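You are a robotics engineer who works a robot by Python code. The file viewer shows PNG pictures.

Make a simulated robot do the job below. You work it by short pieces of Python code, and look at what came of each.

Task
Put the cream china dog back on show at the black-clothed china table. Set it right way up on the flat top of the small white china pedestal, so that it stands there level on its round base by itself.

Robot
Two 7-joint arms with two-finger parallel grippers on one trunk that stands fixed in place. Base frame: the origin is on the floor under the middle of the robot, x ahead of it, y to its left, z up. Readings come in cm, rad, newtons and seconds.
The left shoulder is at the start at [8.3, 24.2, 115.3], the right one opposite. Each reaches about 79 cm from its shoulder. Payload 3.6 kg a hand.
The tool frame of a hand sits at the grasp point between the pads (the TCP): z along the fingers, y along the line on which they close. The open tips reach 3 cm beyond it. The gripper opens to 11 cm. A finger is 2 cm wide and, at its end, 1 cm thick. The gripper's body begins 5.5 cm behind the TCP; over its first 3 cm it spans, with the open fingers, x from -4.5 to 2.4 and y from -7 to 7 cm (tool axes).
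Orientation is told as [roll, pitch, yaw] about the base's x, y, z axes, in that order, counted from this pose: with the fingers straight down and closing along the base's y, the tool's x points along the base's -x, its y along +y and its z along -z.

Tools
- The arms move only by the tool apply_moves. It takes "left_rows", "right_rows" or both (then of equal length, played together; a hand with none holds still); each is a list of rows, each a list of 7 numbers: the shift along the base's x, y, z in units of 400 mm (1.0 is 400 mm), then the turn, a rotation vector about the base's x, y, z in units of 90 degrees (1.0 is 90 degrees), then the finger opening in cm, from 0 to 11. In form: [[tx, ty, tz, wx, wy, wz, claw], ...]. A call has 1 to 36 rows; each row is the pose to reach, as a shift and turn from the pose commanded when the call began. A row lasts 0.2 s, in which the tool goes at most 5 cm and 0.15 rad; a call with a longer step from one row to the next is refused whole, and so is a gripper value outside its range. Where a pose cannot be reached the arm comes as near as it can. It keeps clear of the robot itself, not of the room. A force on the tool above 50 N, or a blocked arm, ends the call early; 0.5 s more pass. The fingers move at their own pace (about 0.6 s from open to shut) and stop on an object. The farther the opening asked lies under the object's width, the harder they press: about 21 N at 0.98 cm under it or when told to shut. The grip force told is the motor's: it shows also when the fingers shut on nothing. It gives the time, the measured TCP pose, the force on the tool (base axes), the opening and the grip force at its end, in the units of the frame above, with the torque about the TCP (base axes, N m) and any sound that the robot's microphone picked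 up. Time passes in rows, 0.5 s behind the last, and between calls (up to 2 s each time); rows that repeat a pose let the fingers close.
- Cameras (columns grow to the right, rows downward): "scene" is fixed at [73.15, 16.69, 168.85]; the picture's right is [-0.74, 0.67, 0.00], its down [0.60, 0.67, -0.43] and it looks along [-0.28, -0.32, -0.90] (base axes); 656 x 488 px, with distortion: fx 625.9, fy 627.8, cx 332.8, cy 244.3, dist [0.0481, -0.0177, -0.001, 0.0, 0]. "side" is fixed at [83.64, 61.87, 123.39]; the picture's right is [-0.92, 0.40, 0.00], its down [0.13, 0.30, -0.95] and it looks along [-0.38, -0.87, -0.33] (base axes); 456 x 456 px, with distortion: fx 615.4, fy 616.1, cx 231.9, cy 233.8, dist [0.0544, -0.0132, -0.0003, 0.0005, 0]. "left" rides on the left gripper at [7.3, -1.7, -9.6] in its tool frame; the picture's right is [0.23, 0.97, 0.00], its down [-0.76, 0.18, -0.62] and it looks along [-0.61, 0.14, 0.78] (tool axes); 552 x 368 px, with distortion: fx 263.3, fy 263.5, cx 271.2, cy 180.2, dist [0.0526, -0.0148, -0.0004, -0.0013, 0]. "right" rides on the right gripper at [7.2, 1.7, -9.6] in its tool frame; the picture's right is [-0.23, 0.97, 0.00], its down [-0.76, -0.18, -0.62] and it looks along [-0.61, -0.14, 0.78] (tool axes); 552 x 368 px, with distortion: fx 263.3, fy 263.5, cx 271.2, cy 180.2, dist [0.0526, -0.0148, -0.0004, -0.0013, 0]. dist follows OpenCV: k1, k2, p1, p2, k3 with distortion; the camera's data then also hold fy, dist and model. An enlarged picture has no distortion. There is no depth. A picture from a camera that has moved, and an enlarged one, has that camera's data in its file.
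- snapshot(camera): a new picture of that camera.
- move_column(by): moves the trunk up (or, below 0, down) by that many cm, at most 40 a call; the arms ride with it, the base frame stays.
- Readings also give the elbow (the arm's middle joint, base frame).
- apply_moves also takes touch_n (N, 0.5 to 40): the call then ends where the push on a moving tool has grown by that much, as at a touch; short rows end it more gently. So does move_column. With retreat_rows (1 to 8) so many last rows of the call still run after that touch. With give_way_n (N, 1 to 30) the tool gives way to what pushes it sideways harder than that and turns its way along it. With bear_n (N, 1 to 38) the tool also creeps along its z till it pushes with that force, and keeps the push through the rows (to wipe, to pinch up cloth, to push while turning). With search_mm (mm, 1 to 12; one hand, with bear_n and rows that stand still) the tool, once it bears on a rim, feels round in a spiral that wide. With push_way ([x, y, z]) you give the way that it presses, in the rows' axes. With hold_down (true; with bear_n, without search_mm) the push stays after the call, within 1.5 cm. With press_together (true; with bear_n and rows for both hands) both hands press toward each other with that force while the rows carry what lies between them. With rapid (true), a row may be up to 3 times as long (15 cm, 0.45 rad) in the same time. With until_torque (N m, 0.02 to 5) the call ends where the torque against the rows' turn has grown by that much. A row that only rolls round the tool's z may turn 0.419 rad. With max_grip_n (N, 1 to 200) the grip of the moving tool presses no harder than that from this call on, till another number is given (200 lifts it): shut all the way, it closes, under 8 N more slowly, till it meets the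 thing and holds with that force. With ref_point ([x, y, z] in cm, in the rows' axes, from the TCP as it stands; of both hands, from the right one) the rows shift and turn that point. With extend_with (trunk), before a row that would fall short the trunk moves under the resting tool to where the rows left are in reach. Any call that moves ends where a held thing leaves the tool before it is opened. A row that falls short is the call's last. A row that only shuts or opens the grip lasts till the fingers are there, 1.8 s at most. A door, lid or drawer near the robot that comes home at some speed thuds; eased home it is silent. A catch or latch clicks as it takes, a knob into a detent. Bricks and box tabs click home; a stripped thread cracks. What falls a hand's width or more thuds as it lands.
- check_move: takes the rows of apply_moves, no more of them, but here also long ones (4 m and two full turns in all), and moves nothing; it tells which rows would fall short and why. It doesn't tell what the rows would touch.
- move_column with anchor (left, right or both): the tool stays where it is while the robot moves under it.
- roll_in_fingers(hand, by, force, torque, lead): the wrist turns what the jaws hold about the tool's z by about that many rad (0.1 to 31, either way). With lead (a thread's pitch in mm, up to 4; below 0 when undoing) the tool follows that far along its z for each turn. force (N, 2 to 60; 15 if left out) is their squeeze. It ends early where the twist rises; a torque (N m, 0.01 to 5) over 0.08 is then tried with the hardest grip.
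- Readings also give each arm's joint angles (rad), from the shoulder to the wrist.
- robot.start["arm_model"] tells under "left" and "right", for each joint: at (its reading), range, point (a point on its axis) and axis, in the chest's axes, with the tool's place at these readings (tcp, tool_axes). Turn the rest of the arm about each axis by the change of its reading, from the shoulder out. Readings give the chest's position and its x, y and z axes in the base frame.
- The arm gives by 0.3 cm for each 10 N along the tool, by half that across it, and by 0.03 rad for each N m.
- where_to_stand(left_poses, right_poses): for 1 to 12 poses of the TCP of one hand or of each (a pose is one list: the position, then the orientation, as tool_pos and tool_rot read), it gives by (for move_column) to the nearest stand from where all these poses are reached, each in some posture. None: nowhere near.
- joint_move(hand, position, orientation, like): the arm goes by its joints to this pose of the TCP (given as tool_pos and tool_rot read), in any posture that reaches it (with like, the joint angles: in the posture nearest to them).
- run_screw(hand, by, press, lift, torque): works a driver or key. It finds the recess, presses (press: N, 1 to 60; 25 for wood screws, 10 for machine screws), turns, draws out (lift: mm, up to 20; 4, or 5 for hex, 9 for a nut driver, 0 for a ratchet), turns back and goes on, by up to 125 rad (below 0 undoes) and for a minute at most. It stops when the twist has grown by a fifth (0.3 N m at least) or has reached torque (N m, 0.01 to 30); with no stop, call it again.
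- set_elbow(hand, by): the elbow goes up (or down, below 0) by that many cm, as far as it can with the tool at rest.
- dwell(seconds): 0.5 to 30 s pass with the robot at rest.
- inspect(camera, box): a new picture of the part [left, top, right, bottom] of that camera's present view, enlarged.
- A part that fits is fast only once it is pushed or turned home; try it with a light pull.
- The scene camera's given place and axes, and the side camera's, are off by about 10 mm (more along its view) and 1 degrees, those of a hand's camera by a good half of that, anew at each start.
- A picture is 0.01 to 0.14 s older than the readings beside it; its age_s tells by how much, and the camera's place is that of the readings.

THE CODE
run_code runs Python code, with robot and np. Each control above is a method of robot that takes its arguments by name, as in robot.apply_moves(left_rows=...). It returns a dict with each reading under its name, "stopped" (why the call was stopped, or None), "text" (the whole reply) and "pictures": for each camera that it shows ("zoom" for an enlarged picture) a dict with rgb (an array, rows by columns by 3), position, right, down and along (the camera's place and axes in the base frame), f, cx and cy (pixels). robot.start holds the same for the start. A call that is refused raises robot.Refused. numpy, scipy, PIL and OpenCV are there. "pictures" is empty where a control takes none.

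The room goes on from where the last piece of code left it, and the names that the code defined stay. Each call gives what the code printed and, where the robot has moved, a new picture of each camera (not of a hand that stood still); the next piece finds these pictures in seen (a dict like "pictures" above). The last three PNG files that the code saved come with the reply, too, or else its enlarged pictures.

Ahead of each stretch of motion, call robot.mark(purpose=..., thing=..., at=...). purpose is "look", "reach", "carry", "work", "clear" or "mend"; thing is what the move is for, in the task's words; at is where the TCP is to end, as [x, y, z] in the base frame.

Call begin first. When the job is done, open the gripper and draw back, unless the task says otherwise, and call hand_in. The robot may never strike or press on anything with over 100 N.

Request:
begin()

```text
The code runs in /workdir/runs/start0.
time_s: 0.0
left_tool_pos: [47.94, 19.05, 118.03]
left_tool_rot: [0.0, -0.002, 0.0]
left_force: [-0.3, 0.3, -0.3]
left_wrist_torque: [-0.01, 0.03, 0.05]
left_width: 11.02
left_grasp_force: 0.1
left_joint angles: [2.372, 0.656, -1.744, 1.628, 2.843, -2.189, 1.749]
left_elbow: [29.99, 40.88, 130.26]
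right_tool_pos: [46.9, -24.59, 115.9]
right_tool_rot: [-0.003, -0.001, 0.001]
right_force: [0.7, -1.0, 1.6]
right_wrist_torque: [-0.01, 0.05, 0.02]
right_width: 11.01
right_grasp_force: 0.1
right_joint angles: [2.311, 0.829, -1.695, 1.735, 2.805, -2.253, 1.738]
right_elbow: [27.86, -45.4, 127.52]
trunk travel left (down, up): [-27.0, 49.3]
chest position: [6.52, -0.05, 115.64]
chest axes: [[0.9843, -0.0002, -0.1764], [0.0002, 1.0, 0.0], [0.1764, -0.0001, 0.9843]]
at 0 s; pictures: scene, right, left, side
```

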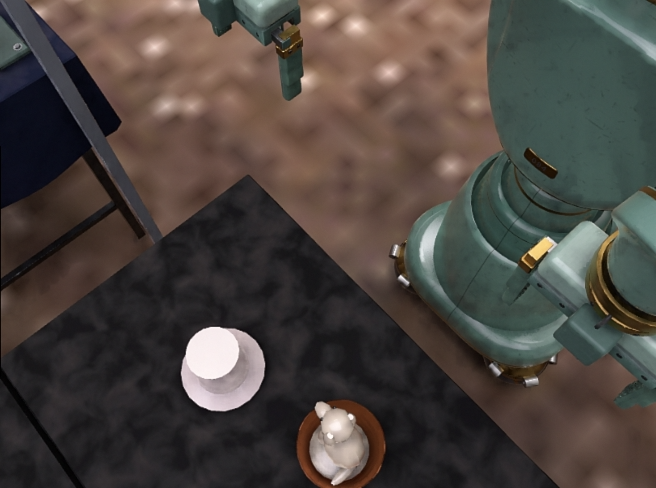

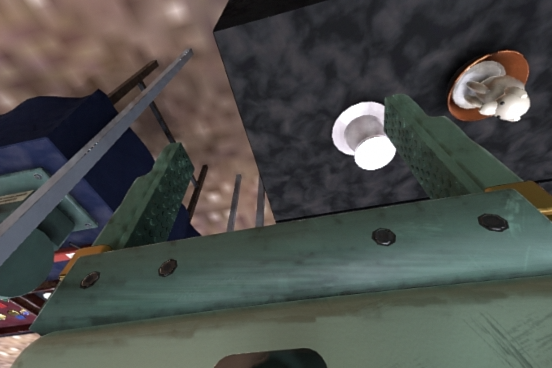

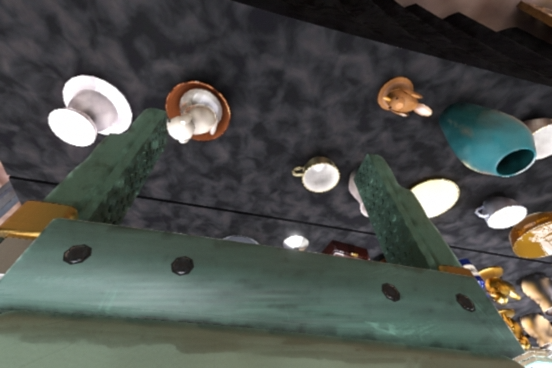

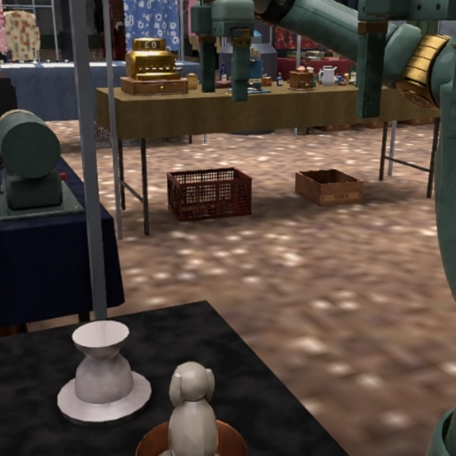

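```python
from PIL import Image
import cv2
print(robot.start.keys())
for k,v in robot.start['pictures'].items():
    print(k,{a:b for a,b in v.items() if a!='rgb'})
Z={}
Z['sd']=robot.inspect(camera='scene',box=[280,380,400,488])['pictures']['zoom']
Z['dd']=robot.inspect(camera='side',box=[130,336,250,456])['pictures']['zoom']
Z['ld']=robot.inspect(camera='left',box=[150,70,245,155])['pictures']['zoom']
for k,v in Z.items():
    print(k,v['rgb'].shape,{a:b for a,b in v.items() if a!='rgb'})
```

```text
dict_keys(['stopped', 'text', 'time_s', 'left_tool_pos', 'left_tool_rot', 'left_force', 'left_wrist_torque', 'left_width', 'left_grasp_force', 'left_joint angles', 'left_elbow', 'right_tool_pos', 'right_tool_rot', 'right_force', 'right_wrist_torque', 'right_width', 'right_grasp_force', 'right_joint angles', 'right_elbow', 'trunk travel left (down, up)', 'chest position', 'chest axes', 'pictures', 'arm_model'])
scene {'position': array([ 73.15,  16.69, 168.85]), 'right': array([-0.7439,  0.6683,  0.    ]), 'down': array([ 0.6046,  0.6728, -0.4264]), 'along': array([-0.285 , -0.3172, -0.9045]), 'f': 625.9, 'cx': 332.8, 'cy': 244.3, 'fy': 627.8, 'dist': array([ 0.0481, -0.0177, -0.001 ,  0.    ,  0.    ]), 'model': 'radial', 'age_s': 0.103}
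right {'position': array([ 39.71, -22.81, 125.67]), 'right': array([ 0.2267,  0.9739, -0.0018]), 'down': array([ 0.7612, -0.1759,  0.6242]), 'along': array([ 0.6077, -0.1429, -0.7812]), 'f': 263.3, 'cx': 271.2, 'cy': 180.2, 'fy': 263.5, 'dist': array([ 0.0526, -0.0148, -0.0004, -0.0013,  0.    ]), 'model': 'radial', 'age_s': 0.025}
left {'position': array([ 40.64,  17.44, 127.62]), 'right': array([-0.2273,  0.9738,  0.0019]), 'down': array([0.7633, 0.1769, 0.6213]), 'along': array([ 0.6048,  0.1426, -0.7836]), 'f': 263.3, 'cx': 271.2, 'cy': 180.2, 'fy': 263.5, 'dist': array([ 0.0526, -0.0148, -0.0004, -0.0013,  0.    ]), 'model': 'radial', 'age_s': 0.037}
side {'position': array([ 83.64,  61.87, 123.39]), 'right': array([-0.916 ,  0.4012,  0.    ]), 'down': array([ 0.1309,  0.2988, -0.9453]), 'along': array([-0.3792, -0.8659, -0.3263]), 'f': 615.4, 'cx': 231.9, 'cy': 233.8, 'fy': 616.1, 'dist': array([ 0.0544, -0.0132, -0.0003,  0.0005,  0.    ]), 'model': 'radial', 'age_s': 0.099}
sd (489, 656, 3) {'position': array([ 73.15,  16.69, 168.85]), 'right': array([-0.7439,  0.6683,  0.    ]), 'down': array([ 0.6046,  0.6728, -0.4264]), 'along': array([-0.285 , -0.3172, -0.9045]), 'f': 2869.8, 'cx': 294.9, 'cy': -619.2, 'age_s': 0.103}
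dd (456, 456, 3) {'position': array([ 83.64,  61.87, 123.39]), 'right': array([-0.916 ,  0.4012,  0.    ]), 'down': array([ 0.1309,  0.2988, -0.9453]), 'along': array([-0.3792, -0.8659, -0.3263]), 'f': 2344.9, 'cx': 387.2, 'cy': -386.1, 'age_s': 0.099}
ld (372, 552, 3) {'position': array([ 40.64,  17.44, 127.62]), 'right': array([-0.2273,  0.9738,  0.0019]), 'down': array([0.7633, 0.1769, 0.6213]), 'along': array([ 0.6048,  0.1426, -0.7836]), 'f': 1164.8, 'cx': 597.9, 'cy': 482.3, 'age_s': 0.037}
at 0 s; pictures: 002_zoom.png, 003_zoom.png, 004_zoom.png
```

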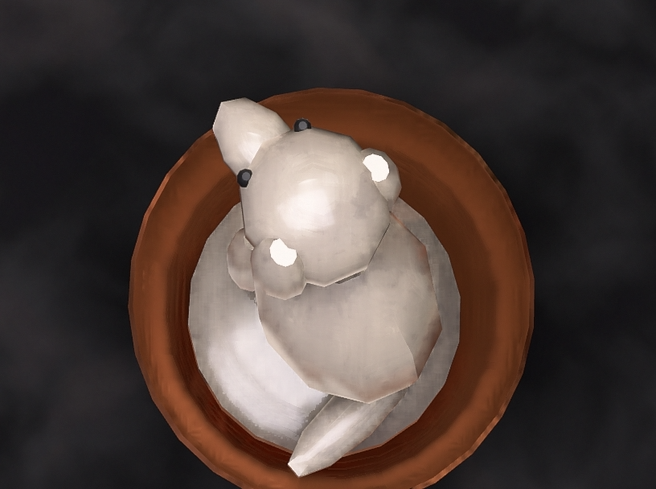

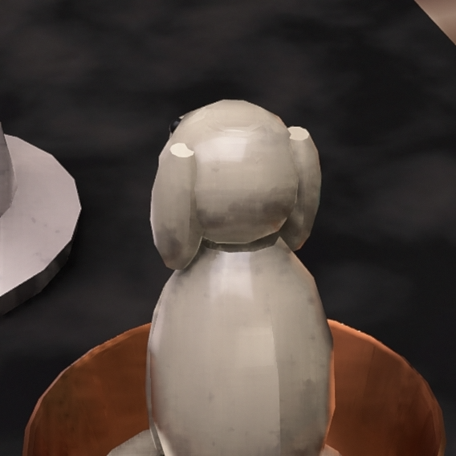

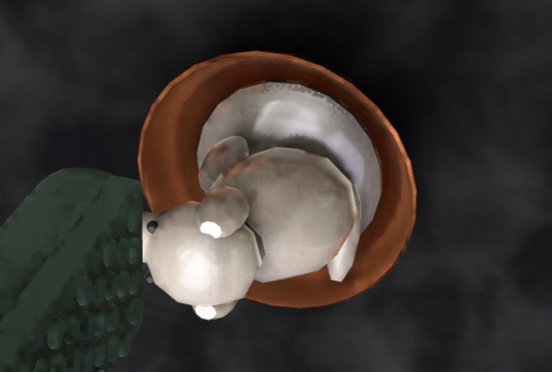

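```python
Z['sp']=robot.inspect(camera='scene',box=[165,315,285,420])['pictures']['zoom']
Z['dp']=robot.inspect(camera='side',box=[45,310,165,430])['pictures']['zoom']
Z['rd']=robot.inspect(camera='right',box=[435,40,545,130])['pictures']['zoom']
```

```text
at 0 s; pictures: 005_zoom.png, 006_zoom.png, 007_zoom.png
```

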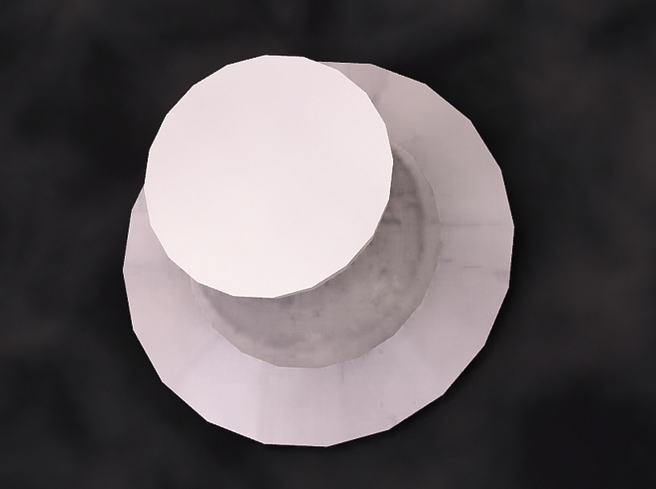

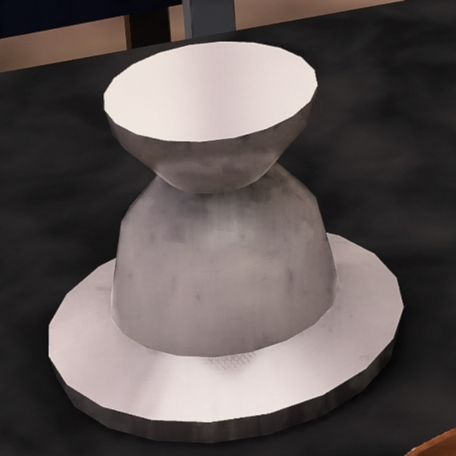

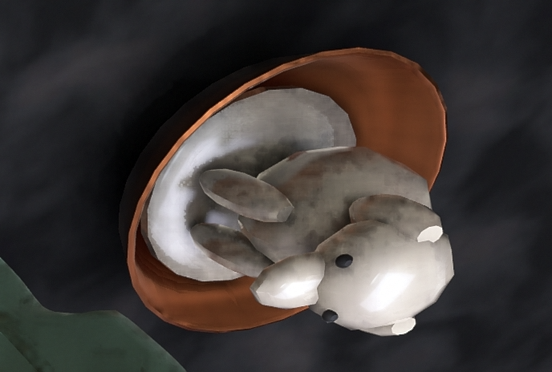

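```python
Z['rp']=robot.inspect(camera='right',box=[320,92,410,178])['pictures']['zoom']
Z['lp']=robot.inspect(camera='left',box=[40,65,140,155])['pictures']['zoom']
Z['lo']=robot.inspect(camera='left',box=[280,60,552,240])['pictures']['zoom']
```

```text
at 0 s; pictures: 008_zoom.png, 009_zoom.png, 010_zoom.png
```

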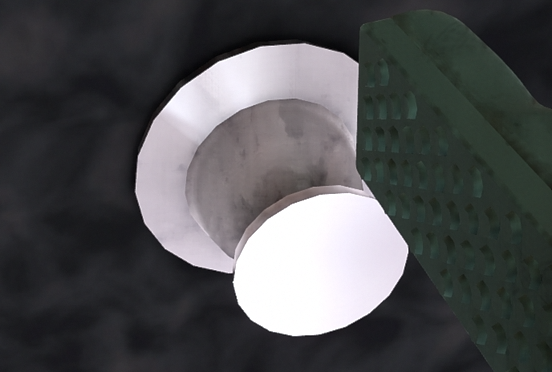

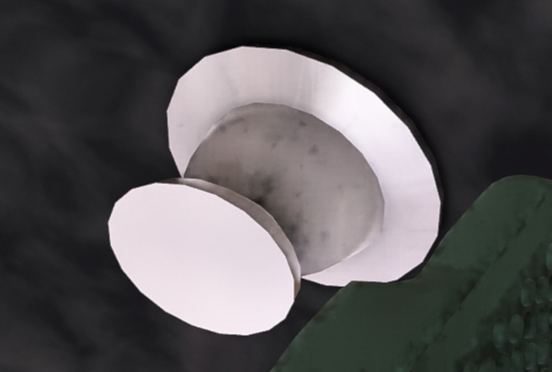

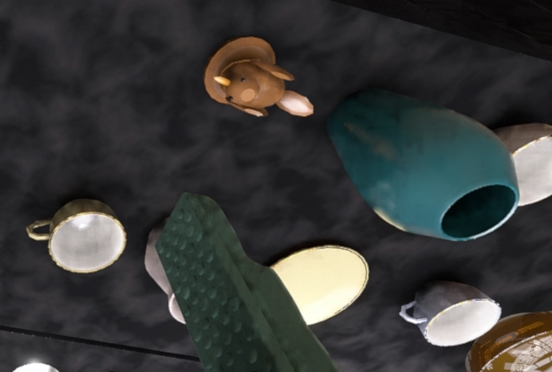

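```python
def ray(p,uv):
    u,v=uv
    if 'dist' in p:
        K=np.array([[p['f'],0,p['cx']],[0,p.get('fy',p['f']),p['cy']],[0,0,1]])
        x,y=cv2.undistortPoints(np.array([[[u,v]]],float),K,np.array(p['dist']))[0,0]
    else:
        x,y=(u-p['cx'])/p['f'],(v-p['cy'])/p['f']
    d=p['along']+x*p['right']+y*p['down']
    return np.array(p['position'],float),d/np.linalg.norm(d)
def proj(p,X):
    X=np.atleast_2d(X)-p['position']
    z=X@p['along']
    return np.stack([p['cx']+p['f']*(X@p['right'])/z,p['cy']+p['f']*(X@p['down'])/z],1)
def tri(obs,ZZ=None):
    ZZ=ZZ or Z
    A=np.zeros((3,3));b=np.zeros(3);R=[]
    for k,uv in obs.items():
        o,d=ray(ZZ[k],uv);M=np.eye(3)-np.outer(d,d);A+=M;b+=M@o;R.append((o,M))
    X=np.linalg.solve(A,b)
    return X,[round(float(np.linalg.norm(M@(X-o))),2) for o,M in R]
def onz(p,uv,z):
    o,d=ray(p,uv);return o+d*(z-o[2])/d[2]
F={'earA':{'sd':(283,252),'dd':(181,150),'ld':(205,312),'rd':(403,326)},
'earB':{'sd':(376,167),'dd':(298,132),'ld':(210,229),'rd':(430,234)},
'eyeA':{'sd':(244,178),'rd':(330,316),'dd':(177,127)},
'eyeB':{'sd':(302,126),'rd':(344,261),'ld':(153,226)},
'ptop':{'sp':(268.5,176),'dp':(210.5,91),'rp':(321,265),'lp':(201,258)},
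'tail':{'sd':(296,467),'ld':(337,277)},
'nose':{'sd':(222,108),'rd':(254,290)},
}
np.set_printoptions(precision=2,suppress=True)
for k,o in F.items(): print(k,*tri(o))
Z['S']=robot.start['pictures']['scene'];Z['D']=robot.start['pictures']['side'];Z['R']=robot.start['pictures']['right'];Z['L']=robot.start['pictures']['left']
print('corner',*tri({'S':(248,175),'D':(206,300),'R':(214,31)}))
Z['sc']=robot.inspect(camera='scene',box=[200,145,310,227])['pictures']['zoom']
Z['dc']=robot.inspect(camera='side',box=[166,270,246,350])['pictures']['zoom']
Z['rc']=robot.inspect(camera='right',box=[170,0,270,67])['pictures']['zoom']
print(robot.start['arm_model'])
```

```text
earA [65.81  8.05 88.58] [0.45, 0.53, 0.21, 0.51]
earB [62.38  8.06 88.33] [0.46, 0.51, 0.22, 0.49]
eyeA [65.15  5.83 87.86] [0.45, 0.51, 0.54]
eyeB [62.78  5.82 88.33] [0.31, 0.28, 0.26]
ptop [ 69.98 -11.04  84.9 ] [0.54, 0.51, 0.73, 0.17]
tail [68.45 11.62 79.92] [0.13, 0.13]
nose [63.84  3.67 87.21] [0.27, 0.27]
corner [ 46.04 -34.98  74.98] [0.95, 0.51, 0.83]
{'left': {'at': [2.3712, 0.65537, -1.74323, 1.62926, 2.84401, -2.18812, 1.74812], 'range': [[-1.15192, 2.96706], [-0.40143, 2.56563], [-2.56563, 2.56563], [0.03491, 2.51327], [-2.86234, 2.86234], [-2.86234, 2.86234], [-3.00197, 3.00197]], 'point': [[1.93, 17.37, 0.02], [1.93, 24.17, 0.02], [7.09, 29.88, 5.34], [20.72, 40.91, 18.69], [27.1, 35.04, 22.96], [37.05, 19.07, 28.4], [38.02, 19.07, 22.99]], 'axis': [[0.0, -1.0, 0.0], [-0.718, 0.0, 0.696], [-0.5518, -0.6095, -0.5692], [0.6346, 0.1359, -0.7608], [-0.5079, 0.8153, -0.278], [-0.9273, 0.1523, 0.3418], [-0.1765, 0.0002, 0.9843]], 'slides': [False, False, False, False, False, False, False], 'tcp': [40.4, 19.07, 9.7], 'tool_axes': [[-0.9843, -0.0007, -0.1765], [-0.0006, 1.0, -0.0003], [0.1765, -0.0002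, -0.9843]]}, 'right': {'at': [2.31064, 0.82851, -1.69541, 1.73416, 2.80422, -2.2527, 1.73817], 'range': [[-1.15192, 2.96706], [-0.40143, 2.56563], [-2.56563, 2.56563], [0.03491, 2.51327], [-2.86234, 2.86234], [-2.86234, 2.86234], [-3.00197, 3.00197]], 'point': [[1.93, -17.36, 0.02], [1.93, -24.17, 0.02], [6.6, -31.06, 4.29], [19.32, -45.2, 15.42], [25.97, -39.8, 19.89], [36.44, -24.49, 26.19], [37.41, -24.5, 20.78]], 'axis': [[0.0, -1.0, 0.0], [0.6746, 0.0, -0.7382], [0.499, -0.7369, 0.456], [-0.6017, 0.0841, 0.7943], [0.5342, 0.7816, 0.3219], [0.929, 0.1451, -0.3404], [0.178, -0.001, -0.984]], 'slides': [False, False, False, False, False, False, False], 'tcp': [39.82, -24.51, 7.49], 'tool_axes': [[-0.984, -0.0015, -0.178], [-0.0013, 1.0, -0.0013], [0.178, -0.001, -0.984]]}}
at 0 s; pictures: 011_zoom.png, 012_zoom.png, 013_zoom.png
```

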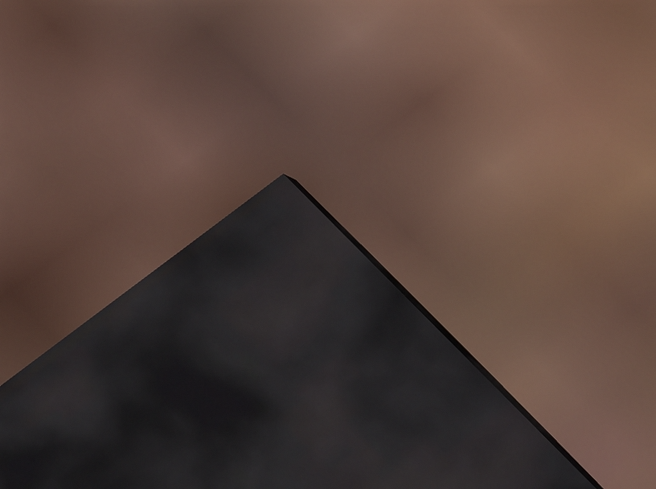

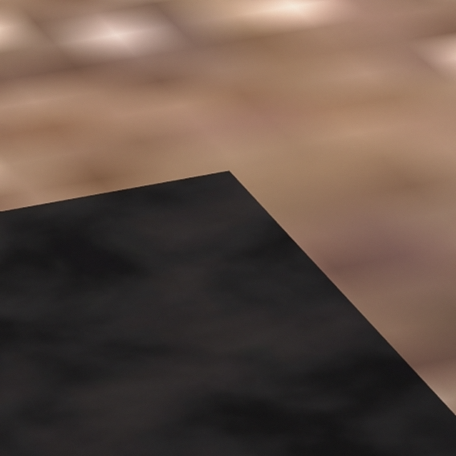

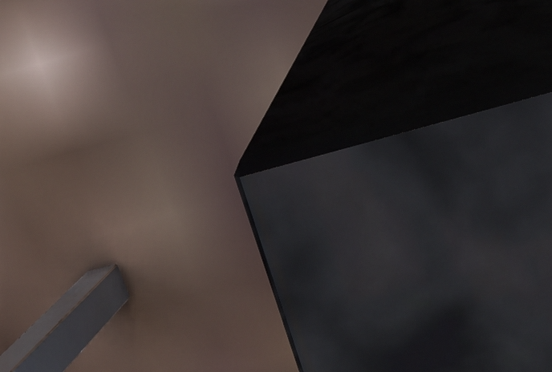

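```python
Z['sf']=robot.inspect(camera='scene',box=[190,0,340,112])['pictures']['zoom']
Z['df']=robot.inspect(camera='side',box=[165,0,280,115])['pictures']['zoom']
Z['sg']=robot.inspect(camera='scene',box=[456,230,656,420])['pictures']['zoom']
```

```text
at 0 s; pictures: 014_zoom.png, 015_zoom.png, 016_zoom.png
```

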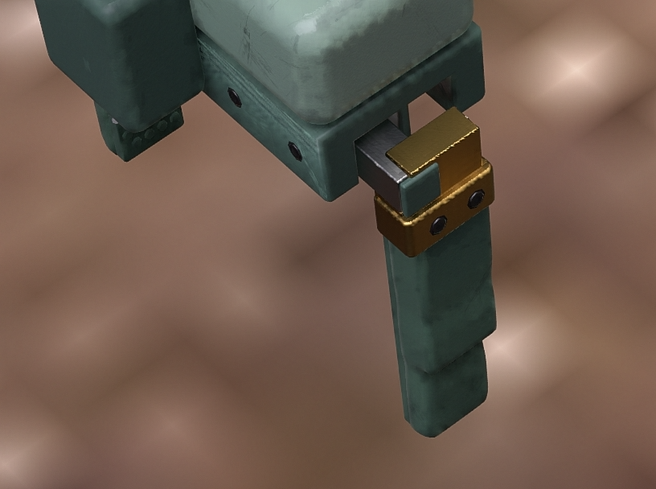

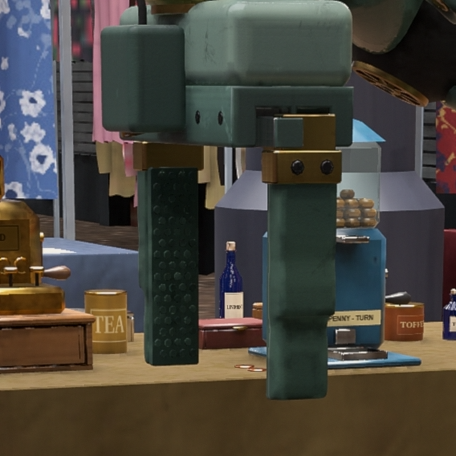

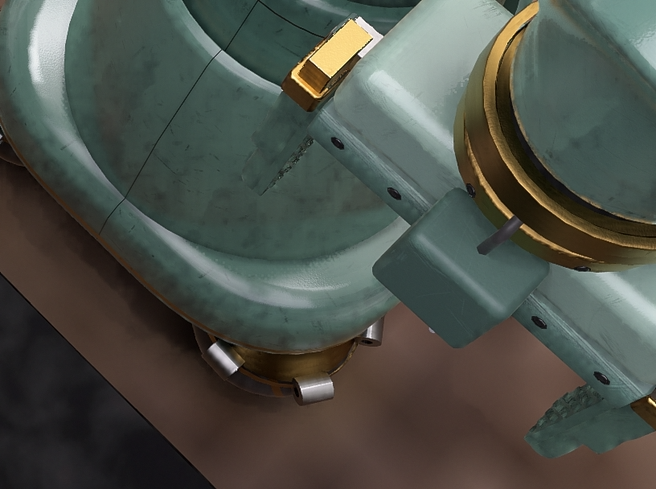

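```python
from scipy.spatial.transform import Rotation as Rot
R0=np.diag([-1.,1,-1])
def toolR(rpy): return Rot.from_euler('xyz',rpy).as_matrix()@R0
def T(r,h): return np.array(r[h+'_tool_pos'],float),toolR(r[h+'_tool_rot'])
st=robot.start
Z['lf1']=robot.inspect(camera='left',box=[100,85,200,160])['pictures']['zoom']
Z['lf2']=robot.inspect(camera='left',box=[330,135,430,210])['pictures']['zoom']
Z['rf1']=robot.inspect(camera='right',box=[125,120,225,195])['pictures']['zoom']
Z['rf2']=robot.inspect(camera='right',box=[355,75,455,150])['pictures']['zoom']
Z['dg']=robot.inspect(camera='side',box=[320,25,430,135])['pictures']['zoom']
def draw(p,pts,col=(255,0,0),img=None,r=2):
    img=np.ascontiguousarray(p['rgb']).copy() if img is None else img
    for u,v in proj(p,pts):
        if abs(u)<5000 and abs(v)<5000: cv2.circle(img,(int(round(u)),int(round(v))),r,col,-1)
    return img
def tips(r,h):
    p,R=T(r,h);w=r[h+'_width']/2
    return np.array([p+R@np.array([x,s*(w+t),3]) for s in(-1,1) for t in (0,1) for x in(-1,1)])
def mosaic(ims,nc):
    H=max(i.shape[0] for i in ims);W=max(i.shape[1] for i in ims)
    nr=(len(ims)+nc-1)//nc
    M=np.zeros((H*nr,W*nc,3),np.uint8)
    for i,m in enumerate(ims): M[i//nc*H:i//nc*H+m.shape[0],i%nc*W:i%nc*W+m.shape[1]]=m
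    return M
Image.fromarray(mosaic([draw(Z[k],tips(st,h)) for k,h in [('sf','right'),('df','right'),('sg','left'),('dg','left')]],2)).save('a.png')
Image.fromarray(mosaic([draw(Z[k],tips(st,h)) for k,h in [('lf1','left'),('lf2','left'),('rf1','right'),('rf2','right')]],2)).save('b.png')
for k,h in [('sf','right'),('df','right'),('sg','left'),('dg','left'),('lf1','left'),('lf2','left'),('rf1','right'),('rf2','right')]:
    print(k,proj(Z[k],tips(st,h)).round(0).tolist(),Z[k]['f'])
```

```text
sf [[151.0, 197.0], [211.0, 158.0], [128.0, 175.0], [188.0, 137.0], [420.0, 448.0], [481.0, 405.0], [446.0, 472.0], [507.0, 429.0]] 2750.5
df [[160.0, 360.0], [206.0, 358.0], [150.0, 357.0], [197.0, 355.0], [272.0, 392.0], [323.0, 389.0], [284.0, 395.0], [335.0, 392.0]] 2445.5
sg [[260.0, 214.0], [298.0, 178.0], [239.0, 194.0], [276.0, 158.0], [515.0, 453.0], [553.0, 412.0], [540.0, 476.0], [578.0, 434.0]] 1622.4
dg [[186.0, 371.0], [259.0, 366.0], [160.0, 365.0], [233.0, 361.0], [531.0, 449.0], [613.0, 442.0], [569.0, 458.0], [652.0, 450.0]] 2568.5
lf1 [[346.0, 271.0], [344.0, 99.0], [251.0, 253.0], [239.0, 77.0], [1288.0, 453.0], [1363.0, 314.0], [1364.0, 467.0], [1444.0, 331.0]] 1318.1
lf2 [[-783.0, 26.0], [-786.0, -146.0], [-878.0, 7.0], [-890.0, -168.0], [154.0, 206.0], [229.0, 68.0], [230.0, 221.0], [310.0, 85.0]] 1312.4
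rf1 [[320.0, 263.0], [245.0, 124.0], [245.0, 277.0], [164.0, 141.0], [1250.0, 80.0], [1251.0, -92.0], [1344.0, 61.0], [1354.0, -114.0]] 1313.9
rf2 [[-813.0, 484.0], [-889.0, 345.0], [-889.0, 499.0], [-971.0, 362.0], [119.0, 301.0], [120.0, 128.0], [214.0, 282.0], [224.0, 106.0]] 1318.1
at 0 s; pictures: a.png, b.png
```

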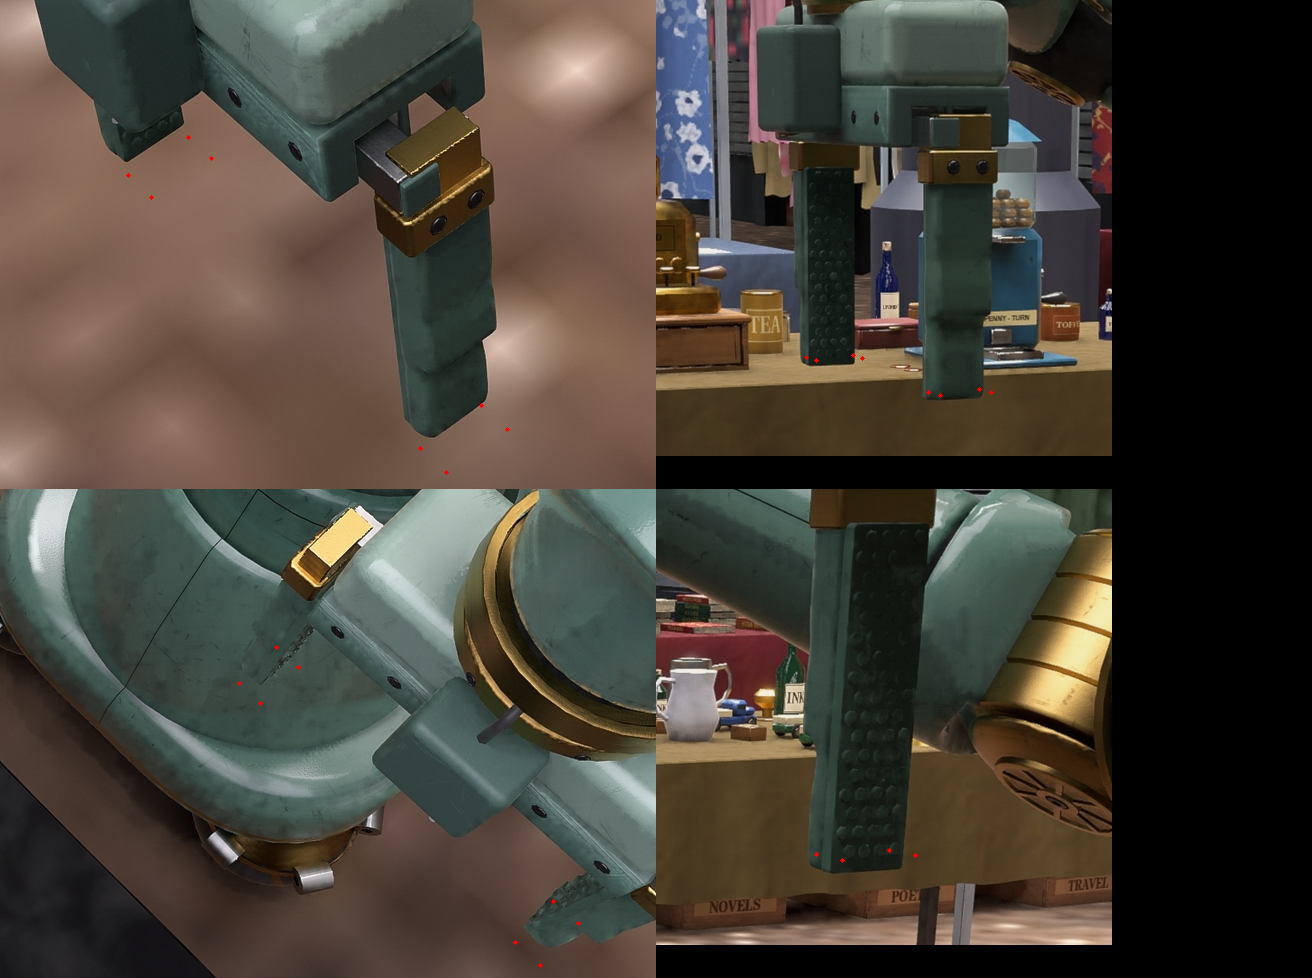

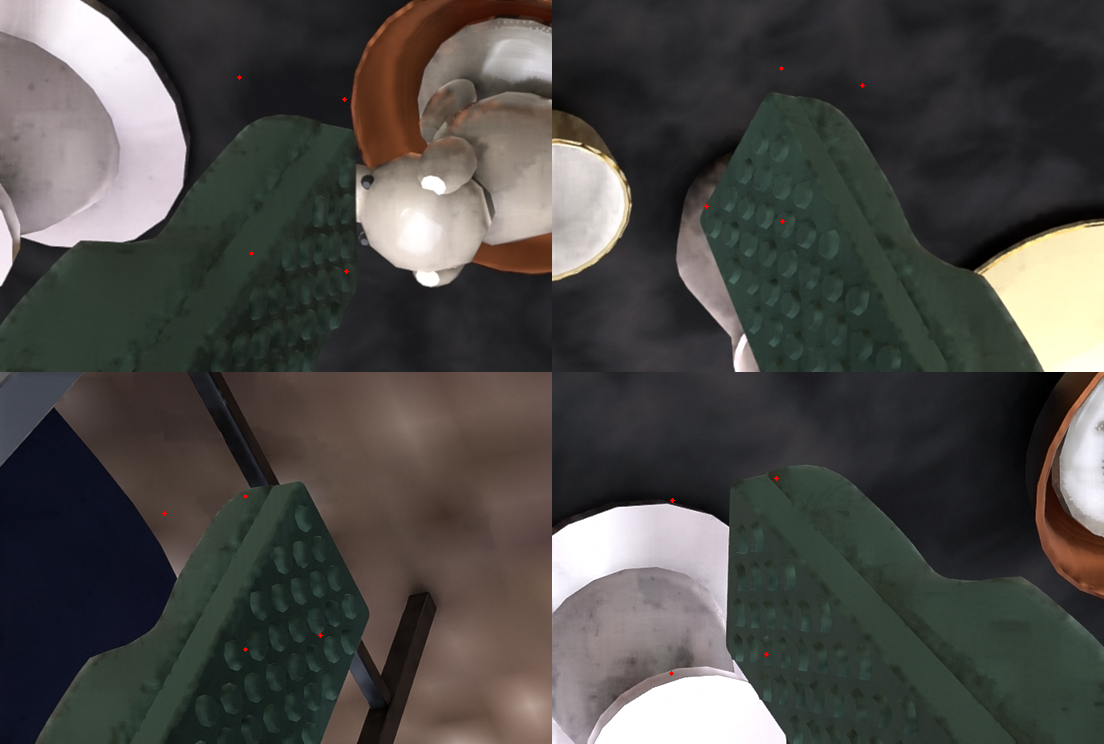

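```python
from scipy.optimize import least_squares
CAM={};RD={}
for k in Z:
    CAM[k]={'s':'scene','d':'side','l':'left','r':'right'}[k[0].lower()];RD[k]=st
cams=['scene','side','left','right']
def corr(k,x):
    p=dict(Z[k]);c=CAM[k];i=cams.index(c);dt=x[6*i:6*i+3];dr=x[6*i+3:6*i+6]
    if c in('left','right'):
        R=T(RD[k],c)[1];dt=R@dt;dr=R@dr
    Q=Rot.from_rotvec(dr).as_matrix()
    p['position']=p['position']+dt
    for a in('right','down','along'):p[a]=Q@p[a]
    return p
TIP=[('sf','right',-1,-1,(126,162)),('sf','right',-1,1,(184,124)),('sf','right',1,-1,(404,419)),
('df','right',-1,-1,(152,366)),('df','right',-1,1,(199,364)),('df','right',1,-1,(267,398)),
('sg','left',-1,-1,(261,196)),('sg','left',1,-1,(524,437)),('dg','left',-1,-1,(175,384)),('dg','left',-1,1,(246,380)),
('lf1','left',-1,-1,(355,288)),('lf1','left',-1,1,(354,129)),('lf2','left',1,-1,(148,218)),('lf2','left',1,1,(219,91)),
('rf1','right',-1,-1,(370,242)),('rf1','right',-1,1,(302,109)),('rf2','right',1,-1,(175,275)),('rf2','right',1,1,(179,114))]
F['corner']={'sc':(285,174),'dc':(230,171),'rc':(238,177)}
def BA():
    names=list(F)
    x0=np.r_[np.zeros(24),1,3,0,np.concatenate([tri(F[n])[0] for n in names])]
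    def res(x,show=False):
        r=[]
        for i in range(4):
            s=1 if i<2 else .55
            r+=list(x[6*i:6*i+3]/(0.7*s))+list(x[6*i+3:6*i+6]/(0.012*s))
        r+=[(x[24]-1)/.1,(x[25]-3)/.1,x[26]/.05]
        C={}
        def c(k):
            if k not in C:C[k]=corr(k,x)
            return C[k]
        for k,h,s,xx,uv in TIP:
            p,R=T(RD[k],h);X=p+R@np.array([xx*x[24],s*(RD[k][h+'_width']/2+x[26]),x[25]])
            e=proj(c(k),X)[0]-uv;r+=list(e/3)
            if show:print(k,e,end=';')
        for j,n in enumerate(names):
            for k,uv in F[n].items():
                e=proj(c(k),x[27+3*j:30+3*j])[0]-uv;r+=list(e/(5 if n in('tail','nose') else 1.5))
                if show:print(n,k,e,end=';')
        return np.array(r)
    s=least_squares(res,x0,loss='soft_l1',f_scale=2)
    res(s.x,True);print()
    print(s.x[:24].reshape(4,6)*[1,1,1,57.3,57.3,57.3],s.x[24:27])
    sd=np.sqrt(np.diag(np.linalg.inv(s.jac.T@s.jac)))
    P={n:s.x[27+3*j:30+3*j] for j,n in enumerate(names)}
    for j,n in enumerate(names):print(n,P[n],sd[27+3*j:30+3*j])
    return s.x,P
xc,P=BA()
```

```text
sf [0.52 0.19];sf [-0.03  0.24];sf [ 0.08 -1.77];df [1.43 0.05];df [-0.68  0.27];df [-0.5   0.99];sg [-0.45  0.22];sg [-1.56 -0.15];dg [ 0.58 -0.37];dg [-0.05 -0.69];lf1 [-0.35 -1.22];lf1 [ 0.14 -0.98];lf2 [0.91 1.29];lf2 [-0.29  1.3 ];rf1 [0.94 1.18];rf1 [0.87 2.32];rf2 [-1.2  -0.07];rf2 [-0.56 -3.28];earA sd [-0.56  0.57];earA dd [ 0.21 -0.13];earA ld [-0.36 -0.89];earA rd [0.4  0.02];earB sd [ 0.13 -0.36];earB dd [-0.49  0.38];earB ld [-0.15 -0.43];earB rd [0.48 0.31];eyeA sd [0.36 0.25];eyeA rd [-0.32 -0.08];eyeA dd [-0.15 -0.27];eyeB sd [0.1  0.64];eyeB rd [ 0.12 -0.39];eyeB ld [-0.96 -0.08];ptop sp [ 0.9  -1.14];ptop dp [0.61 0.43];ptop rp [-1.5   1.76];ptop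 lp [1.38 1.47];tail sd [0.18 0.22];tail ld [-0.46 -0.1 ];nose sd [-0.57  0.01];nose rd [ 0.35 -0.54];corner sc [-0.58  0.26];corner dc [-0.28 -0.3 ];corner rc [ 0.21 -0.85];
[[-0.27 -0.17 -0.74  0.31 -0.38 -0.51]
 [-0.35 -0.11  0.06  0.05  0.36  0.05]
 [ 0.33 -0.22 -0.15 -0.33  0.02 -0.36]
 [ 0.06 -0.62 -0.27 -0.12  0.    0.22]] [0.96 3.01 0.05]
earA [65.79  8.12 88.57] [0.12 0.07 0.17]
earB [62.37  8.15 88.32] [0.12 0.07 0.17]
eyeA [65.18  5.91 87.91] [0.12 0.08 0.17]
eyeB [63.06  5.93 87.76] [0.12 0.07 0.17]
ptop [ 69.91 -11.01  84.82] [0.13 0.1  0.18]
tail [68.71 11.85 79.04] [0.21 0.15 0.54]
nose [64.24  3.87 86.59] [0.17 0.13 0.3 ]
corner [ 45.86 -34.95  74.97] [0.15 0.14 0.22]
at 0 s; pictures: none, as the robot has not moved
```

```python
def grid(k,box,s,name=None,img=None,step=20):
    im=Z[k]['rgb'] if img is None else img
    l,t,r,b=box
    im=cv2.resize(np.ascontiguousarray(im[t:b,l:r]),None,fx=s,fy=s,interpolation=cv2.INTER_CUBIC)
    im=(255*(im/255.)**0.75).astype(np.uint8)
    for u in range((l//step+1)*step,r,step):
        x=int((u-l+.5)*s);cv2.line(im,(x,0),(x,8),(0,255,0),1);cv2.putText(im,str(u),(x-12,20),0,.38,(0,255,0),1)
        for v in range((t//step+1)*step,b,step): cv2.circle(im,(x,int((v-t+.5)*s)),1,(0,255,0),-1)
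    for v in range((t//step+1)*step,b,step):
        y=int((v-t+.5)*s);cv2.line(im,(0,y),(8,y),(0,255,0),1);cv2.putText(im,str(v),(10,y+4),0,.38,(0,255,0),1)
    if name:Image.fromarray(im).save(name)
    return im
grid('sd',(120,70,550,489),2.5,'a.png');grid('ld',(120,40,430,330),3.5,'b.png');grid('rd',(110,35,470,345),3.2,'c.png');
```

```text
at 0 s; pictures: a.png, b.png, c.png
```

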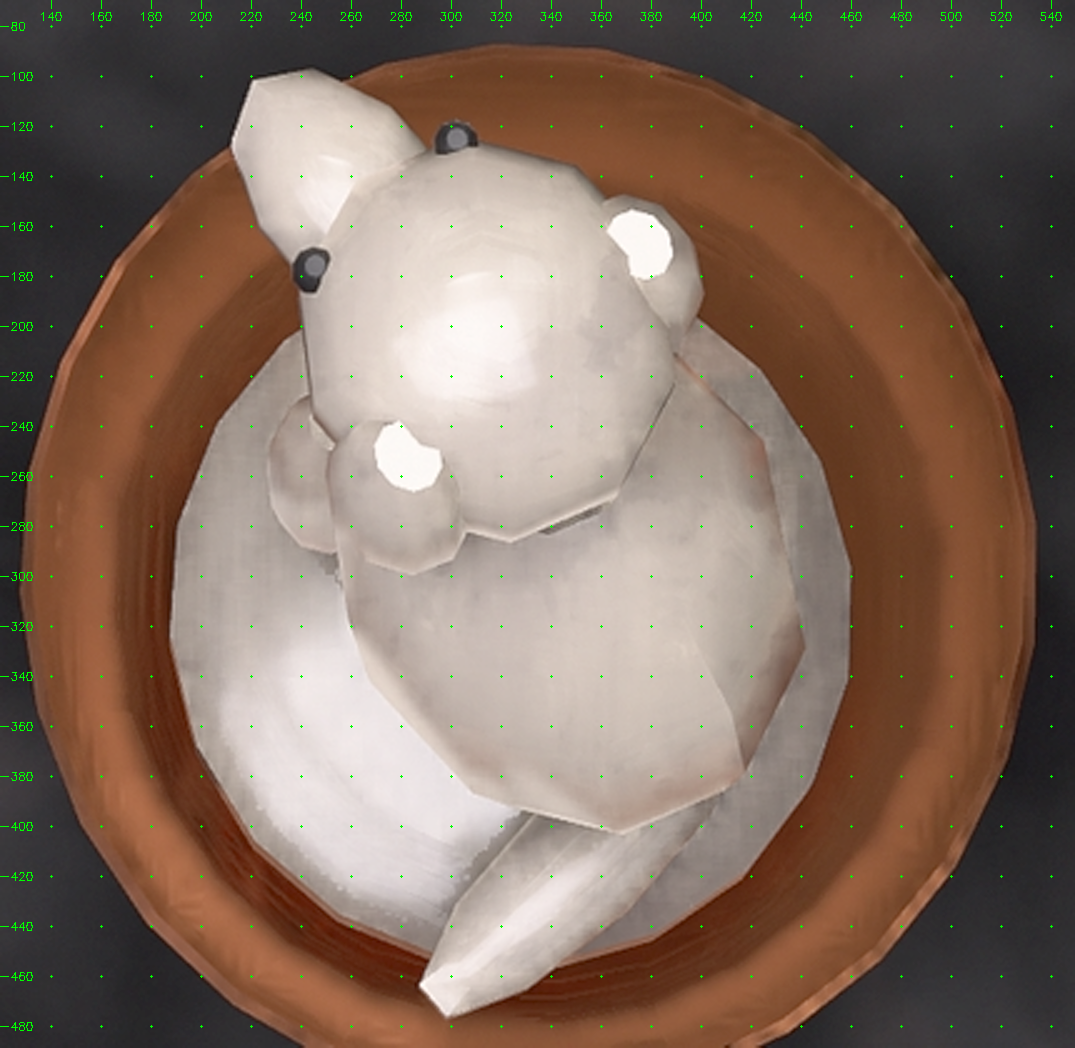

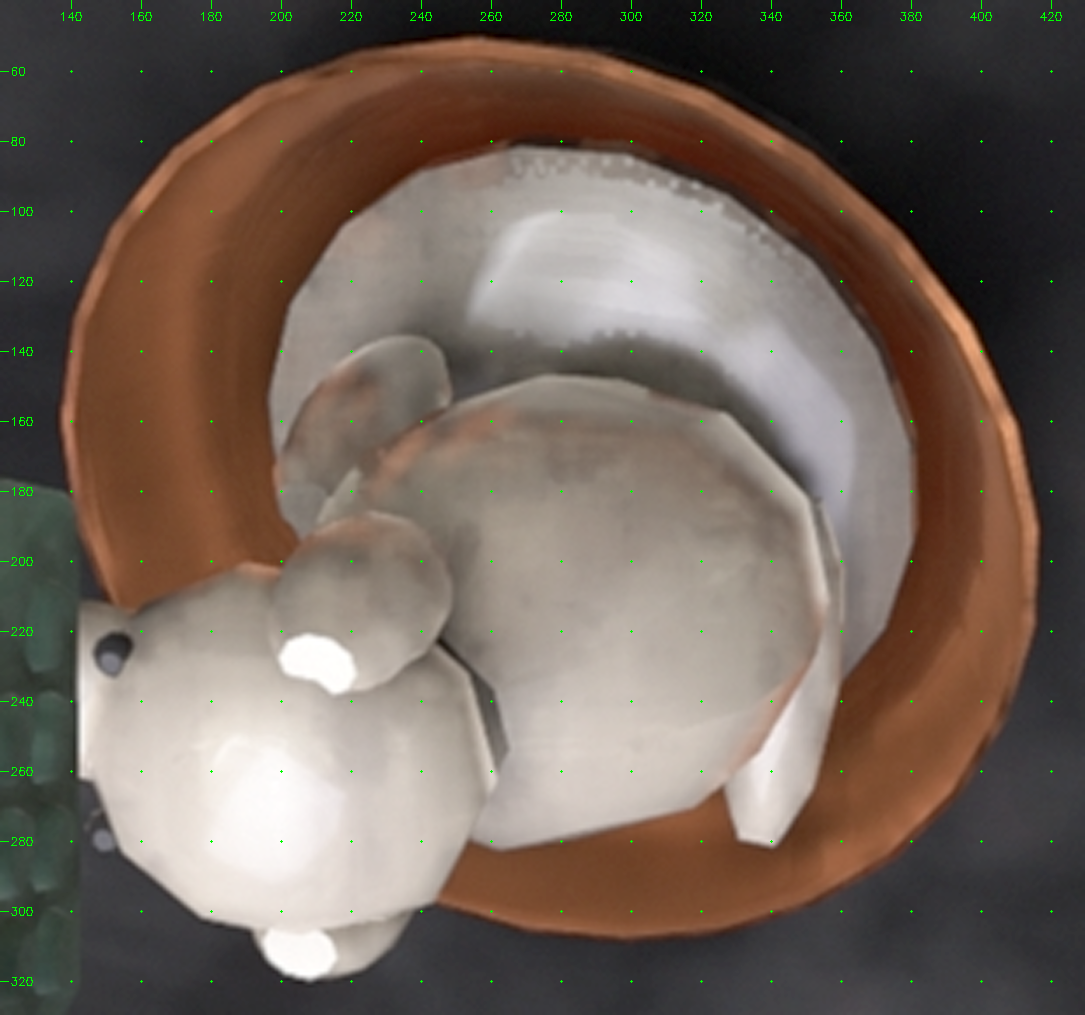

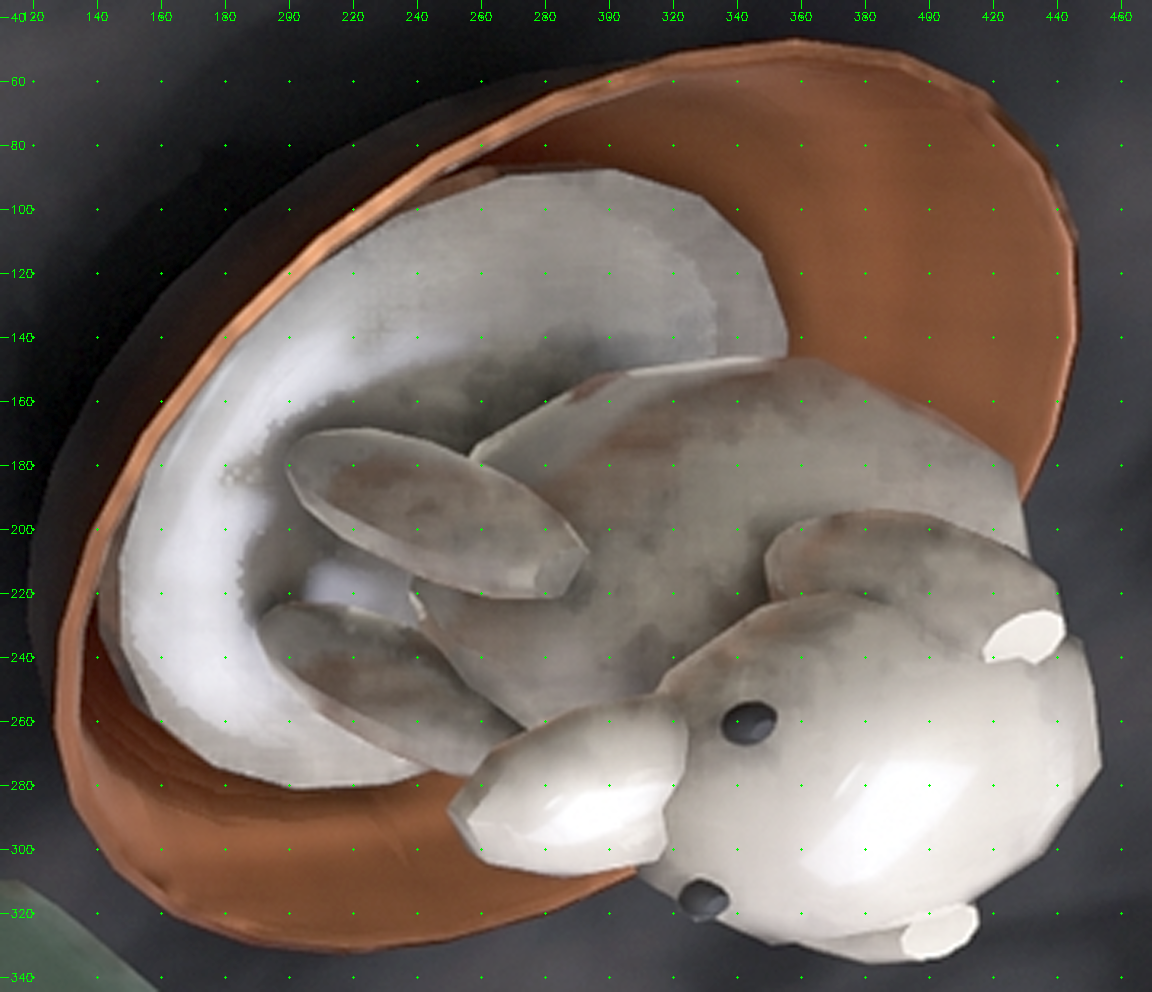

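```python
def un(pts,l,t,s): return [((u+.5)/s-.5+l,(v+.5)/s-.5+t) for u,v in pts]
base={'sd':un([(217,425),(177,528),(170,640),(197,746),(255,843),(337,917),(652,940),(742,880),(812,781),(849,680),(850,570),(821,461),(761,370)],120,70,2.5),
'ld':un([(268,405),(289,305),(342,226),(420,170),(517,146),(628,153),(725,192),(812,260),(878,348),(913,445),(916,540),(886,632)],120,40,3.5),
'rd':un([(788,335),(762,255),(702,197),(615,170),(510,175),(400,212),(119,570),(126,660),(160,726),(220,770),(298,788),(385,784)],110,35,3.2)}
dish={'sd':un([(500,44),(605,50),(710,80),(805,132),(895,208),(963,300),(1012,410),(1035,525),(1034,640),(1005,757),(953,867),(880,960),(788,1032),(233,1002),(150,920),(82,825),(38,708),(21,592),(28,475),(60,362),(117,260),(193,178),(388,63)],120,70,2.5),
'ld':un([(480,37),(595,52),(705,92),(810,153),(900,235),(973,328),(1020,428),(1040,530),(1033,630),(1003,720),(955,795),(890,858),(810,905),(725,932),(628,939),(530,930),(80,535),(61,425),(73,320),(110,225),(175,148),(262,87),(368,50)],120,40,3.5),
'rd':un([(795,38),(900,52),(985,90),(1045,155),(1076,235),(1080,330),(1058,430),(340,952),(255,946),(180,921),(115,877),(75,810),(55,725),(60,630),(90,530),(140,430),(225,325),(318,235),(430,155),(555,90),(675,55)],110,35,3.2)}
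ptop={'sp':[(265,55),(302,57),(338,71),(367,95),(386,127),(393,163),(388,200),(372,236),(345,266),(312,287),(274,297),(235,295),(199,281),(170,256),(151,223),(144,186),(149,149),(166,114),(193,85),(227,64)],
'dp':[(104,96),(110,78),(129,62),(160,49),(194,42),(232,41),(267,45),(295,55),(313,69),(317,86),(311,104),(290,121),(260,134),(224,141),(185,141),(149,137),(121,127)],
'lp':[(108,225),(114,203),(133,187),(161,181),(194,186),(229,200),(259,223),(283,251),(294,280),(293,306),(277,326),(249,335),(214,332),(176,316),(141,290),(117,258)],
'rp':[(233,285),(240,310),(262,328),(293,336),(328,333),(363,319),(390,296),(406,268),(240,256),(258,228),(288,205),(322,194),(356,194)]}
pfoot={'sp':[(371,64),(426,84),(470,120),(501,170),(514,227),(509,286),(486,344),(445,394),(389,430),(327,446),(263,442),(205,419),(161,381),(133,329),(123,270),(132,210)],
'dp':[(49,326),(49,357),(70,386),(108,408),(160,420),(218,421),(277,411),(329,392),(371,366),(397,336),(404,305),(395,276),(372,252),(66,296)],
'lp':[(167,113),(178,79),(204,56),(243,46),(287,51),(334,68),(377,96),(412,131),(434,169),(441,206),(437,240)],
'rp':[(136,190),(139,157),(155,120),(181,87),(218,60),(260,46),(303,43),(340,51),(146,223),(168,249),(198,267)]}
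def circ(obs,c0,r0,tilt=True):
    C={k:corr(k,xc) for k in obs}
    def res(x):
        n=np.array([x[4],x[5],1]) if tilt else np.array([0,0,1.]);r=[]
        for k,pts in obs.items():
            for uv in pts:
                o,d=ray(C[k],uv);X=o+d*((x[:3]-o)@n)/(d@n);r.append(np.linalg.norm(X-x[:3])-x[3])
        return np.array(r)
    s=least_squares(res,np.r_[c0,r0,0,0],loss='soft_l1',f_scale=.05)
    print('c',s.x[:3],'r %.2f'%s.x[3],'tilt deg',np.degrees(s.x[4:]),'rms %.3f'%res(s.x).std())
    return s.x
for nm,o,c0,r0 in[('base',base,[65,8,77],4),('dish',dish,[65,8,80],6),('ptop',ptop,[70,-11,85],3.7),('pfoot',pfoot,[70,-11,76],6)]:
    print(nm);globals()['f_'+nm]=circ(o,c0,r0);circ(o,c0,r0,False)
```

```text
base
c [64.99  9.05 77.19] r 4.17 tilt deg [-4.39 -0.3 ] rms 0.013
c [64.98  9.04 77.09] r 4.18 tilt deg [0. 0.] rms 0.061
dish
c [64.69  8.98 79.44] r 6.03 tilt deg [ 0.28 -0.27] rms 0.022
c [64.69  8.98 79.44] r 6.03 tilt deg [0. 0.] rms 0.024
ptop
c [ 69.93 -11.    84.91] r 3.59 tilt deg [-1.2   1.07] rms 0.056
c [ 69.93 -10.99  84.91] r 3.61 tilt deg [0. 0.] rms 0.069
pfoot
c [ 69.9  -10.95  75.93] r 6.19 tilt deg [-0.1  -0.04] rms 0.047
c [ 69.9  -10.95  75.93] r 6.19 tilt deg [0. 0.] rms 0.047
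at 0 s; pictures: none, as the robot has not moved
```

```python
nb=np.array([f_base[4],f_base[5],1]);nb/=np.linalg.norm(nb)
lat=P['earA']-P['earB'];lat-=nb*(lat@nb);lat/=np.linalg.norm(lat)
Rd=np.stack([lat,np.cross(nb,lat),nb],1);cb=f_base[:3]
print(Rd)
for n in P:print(n,Rd.T@(P[n]-cb))
body={'sd':un([(337,545),(347,620),(370,680),(472,793),(622,833),(738,787),(805,648),(765,440),(680,355),(420,737),(547,813),(785,545)],120,70,2.5),
'ld':un([(455,402),(548,375),(625,380),(725,413),(808,497),(822,630),(765,735),(695,806),(500,851),(360,470)],120,40,3.5),
'rd':un([(475,450),(590,378),(720,358),(820,360),(935,410),(1014,465),(1028,550),(410,590),(450,665),(525,728)],110,35,3.2),
'dd':[(163,290),(151,325),(147,360),(149,420),(313,280),(329,322),(334,350),(333,400),(325,440),(290,248)]}
head={'sd':un([(302,300),(314,415),(510,542),(618,495),(675,385),(577,167),(480,142),(365,183)],120,70,2.5),
'ld':un([(135,608),(245,563),(470,680),(494,790),(440,900),(200,915),(120,850)],120,40,3.5),
'dd':[(186,115),(220,100),(245,100),(275,113),(298,185),(275,232),(240,244),(203,237)],
'rd':un([(665,680),(770,603),(850,592),(1083,642),(1101,765),(1045,855),(775,942)],110,35,3.2)}
def ell(obs,x0):
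    C={k:corr(k,xc) for k in obs}
    def res(x):
        r=[]
        for k,pts in obs.items():
            for uv in pts:
                o,d=ray(C[k],uv);o=(Rd.T@(o-cb)-x[:3])/x[3:6];d=Rd.T@d/x[3:6];d/=np.linalg.norm(d)
                r.append((np.linalg.norm(o-d*(o@d))-1)*np.prod(x[3:6])**(1/3))
        return np.array(r)
    s=least_squares(res,x0);print(s.x,'world',cb+Rd@s.x[:3],res(s.x).std());return s.x
eb=ell(body,[0,.5,4,2.6,2.9,4.3]);eh=ell(head,[0,-1.5,10,2,2,2])
def rpy(R):return Rot.from_matrix(R@R0.T).as_euler('xyz')
Rz=lambda a:Rot.from_euler('z',a,degrees=True).as_matrix()
Ry=lambda a:Rot.from_euler('y',a,degrees=True).as_matrix()
pc=np.array([69.91,-10.98,84.88])
for th in(35,45,55):
    Rg_d=Rz(-90)@Ry(-th)@R0
    pg_d=np.array([0,eb[1],eb[2]])-1.3*Rg_d[:,2]
    pg=cb+Rd@pg_d;Rg=Rd@Rg_d
    for yaw in(0,25,45):
        pp=pc+[0,0,1]+Rz(yaw)@pg_d;Rp=Rz(yaw)@Rg_d
        r=robot.where_to_stand(left_poses=[list(pg)+list(rpy(Rg)),list(pp)+list(rpy(Rp)),list(pp+[0,0,4])+list(rpy(Rp))])
        print(th,yaw,pg,pp,r['text'])
```

```text
[[ 1.    0.01 -0.08]
 [-0.01  1.   -0.01]
 [ 0.08  0.01  1.  ]]
earA [ 1.67 -0.85 11.29]
earB [-1.76 -0.85 11.3 ]
eyeA [ 1.03 -3.08 10.69]
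eyeB [-1.09 -3.07 10.7 ]
ptop [  5.64 -19.98   7.34]
tail [3.83 2.83 1.55]
nose [ 0.01 -5.13  9.46]
corner [-18.93 -44.14  -0.52]
[0.01 0.62 4.58 2.57 2.82 4.18] world [64.66  9.64 81.76] 0.14116563300670018
[-0.02 -1.34 10.08  2.02  2.17  1.93] world [64.19  7.65 87.23] 0.041244470940232494
35 0 [64.57 10.38 82.82] [69.91 -9.62 91.52] by: None
35 25 [64.57 10.38 82.82] [69.33 -9.75 91.52] by: -20.0
35 45 [64.57 10.38 82.82] [ 68.95 -10.02  91.52] by: -20.0
45 0 [64.58 10.56 82.68] [69.91 -9.44 91.38] by: None
45 25 [64.58 10.56 82.68] [69.26 -9.59 91.38] by: -20.0
45 45 [64.58 10.56 82.68] [68.82 -9.89 91.38] by: -20.0
55 0 [64.6  10.7  82.51] [69.91 -9.3  91.2 ] by: -20.0
55 25 [64.6  10.7  82.51] [69.2  -9.46 91.2 ] by: -20.0
55 45 [64.6  10.7  82.51] [68.72 -9.79 91.2 ] by: -20.0
at 0 s; pictures: scene, side
```

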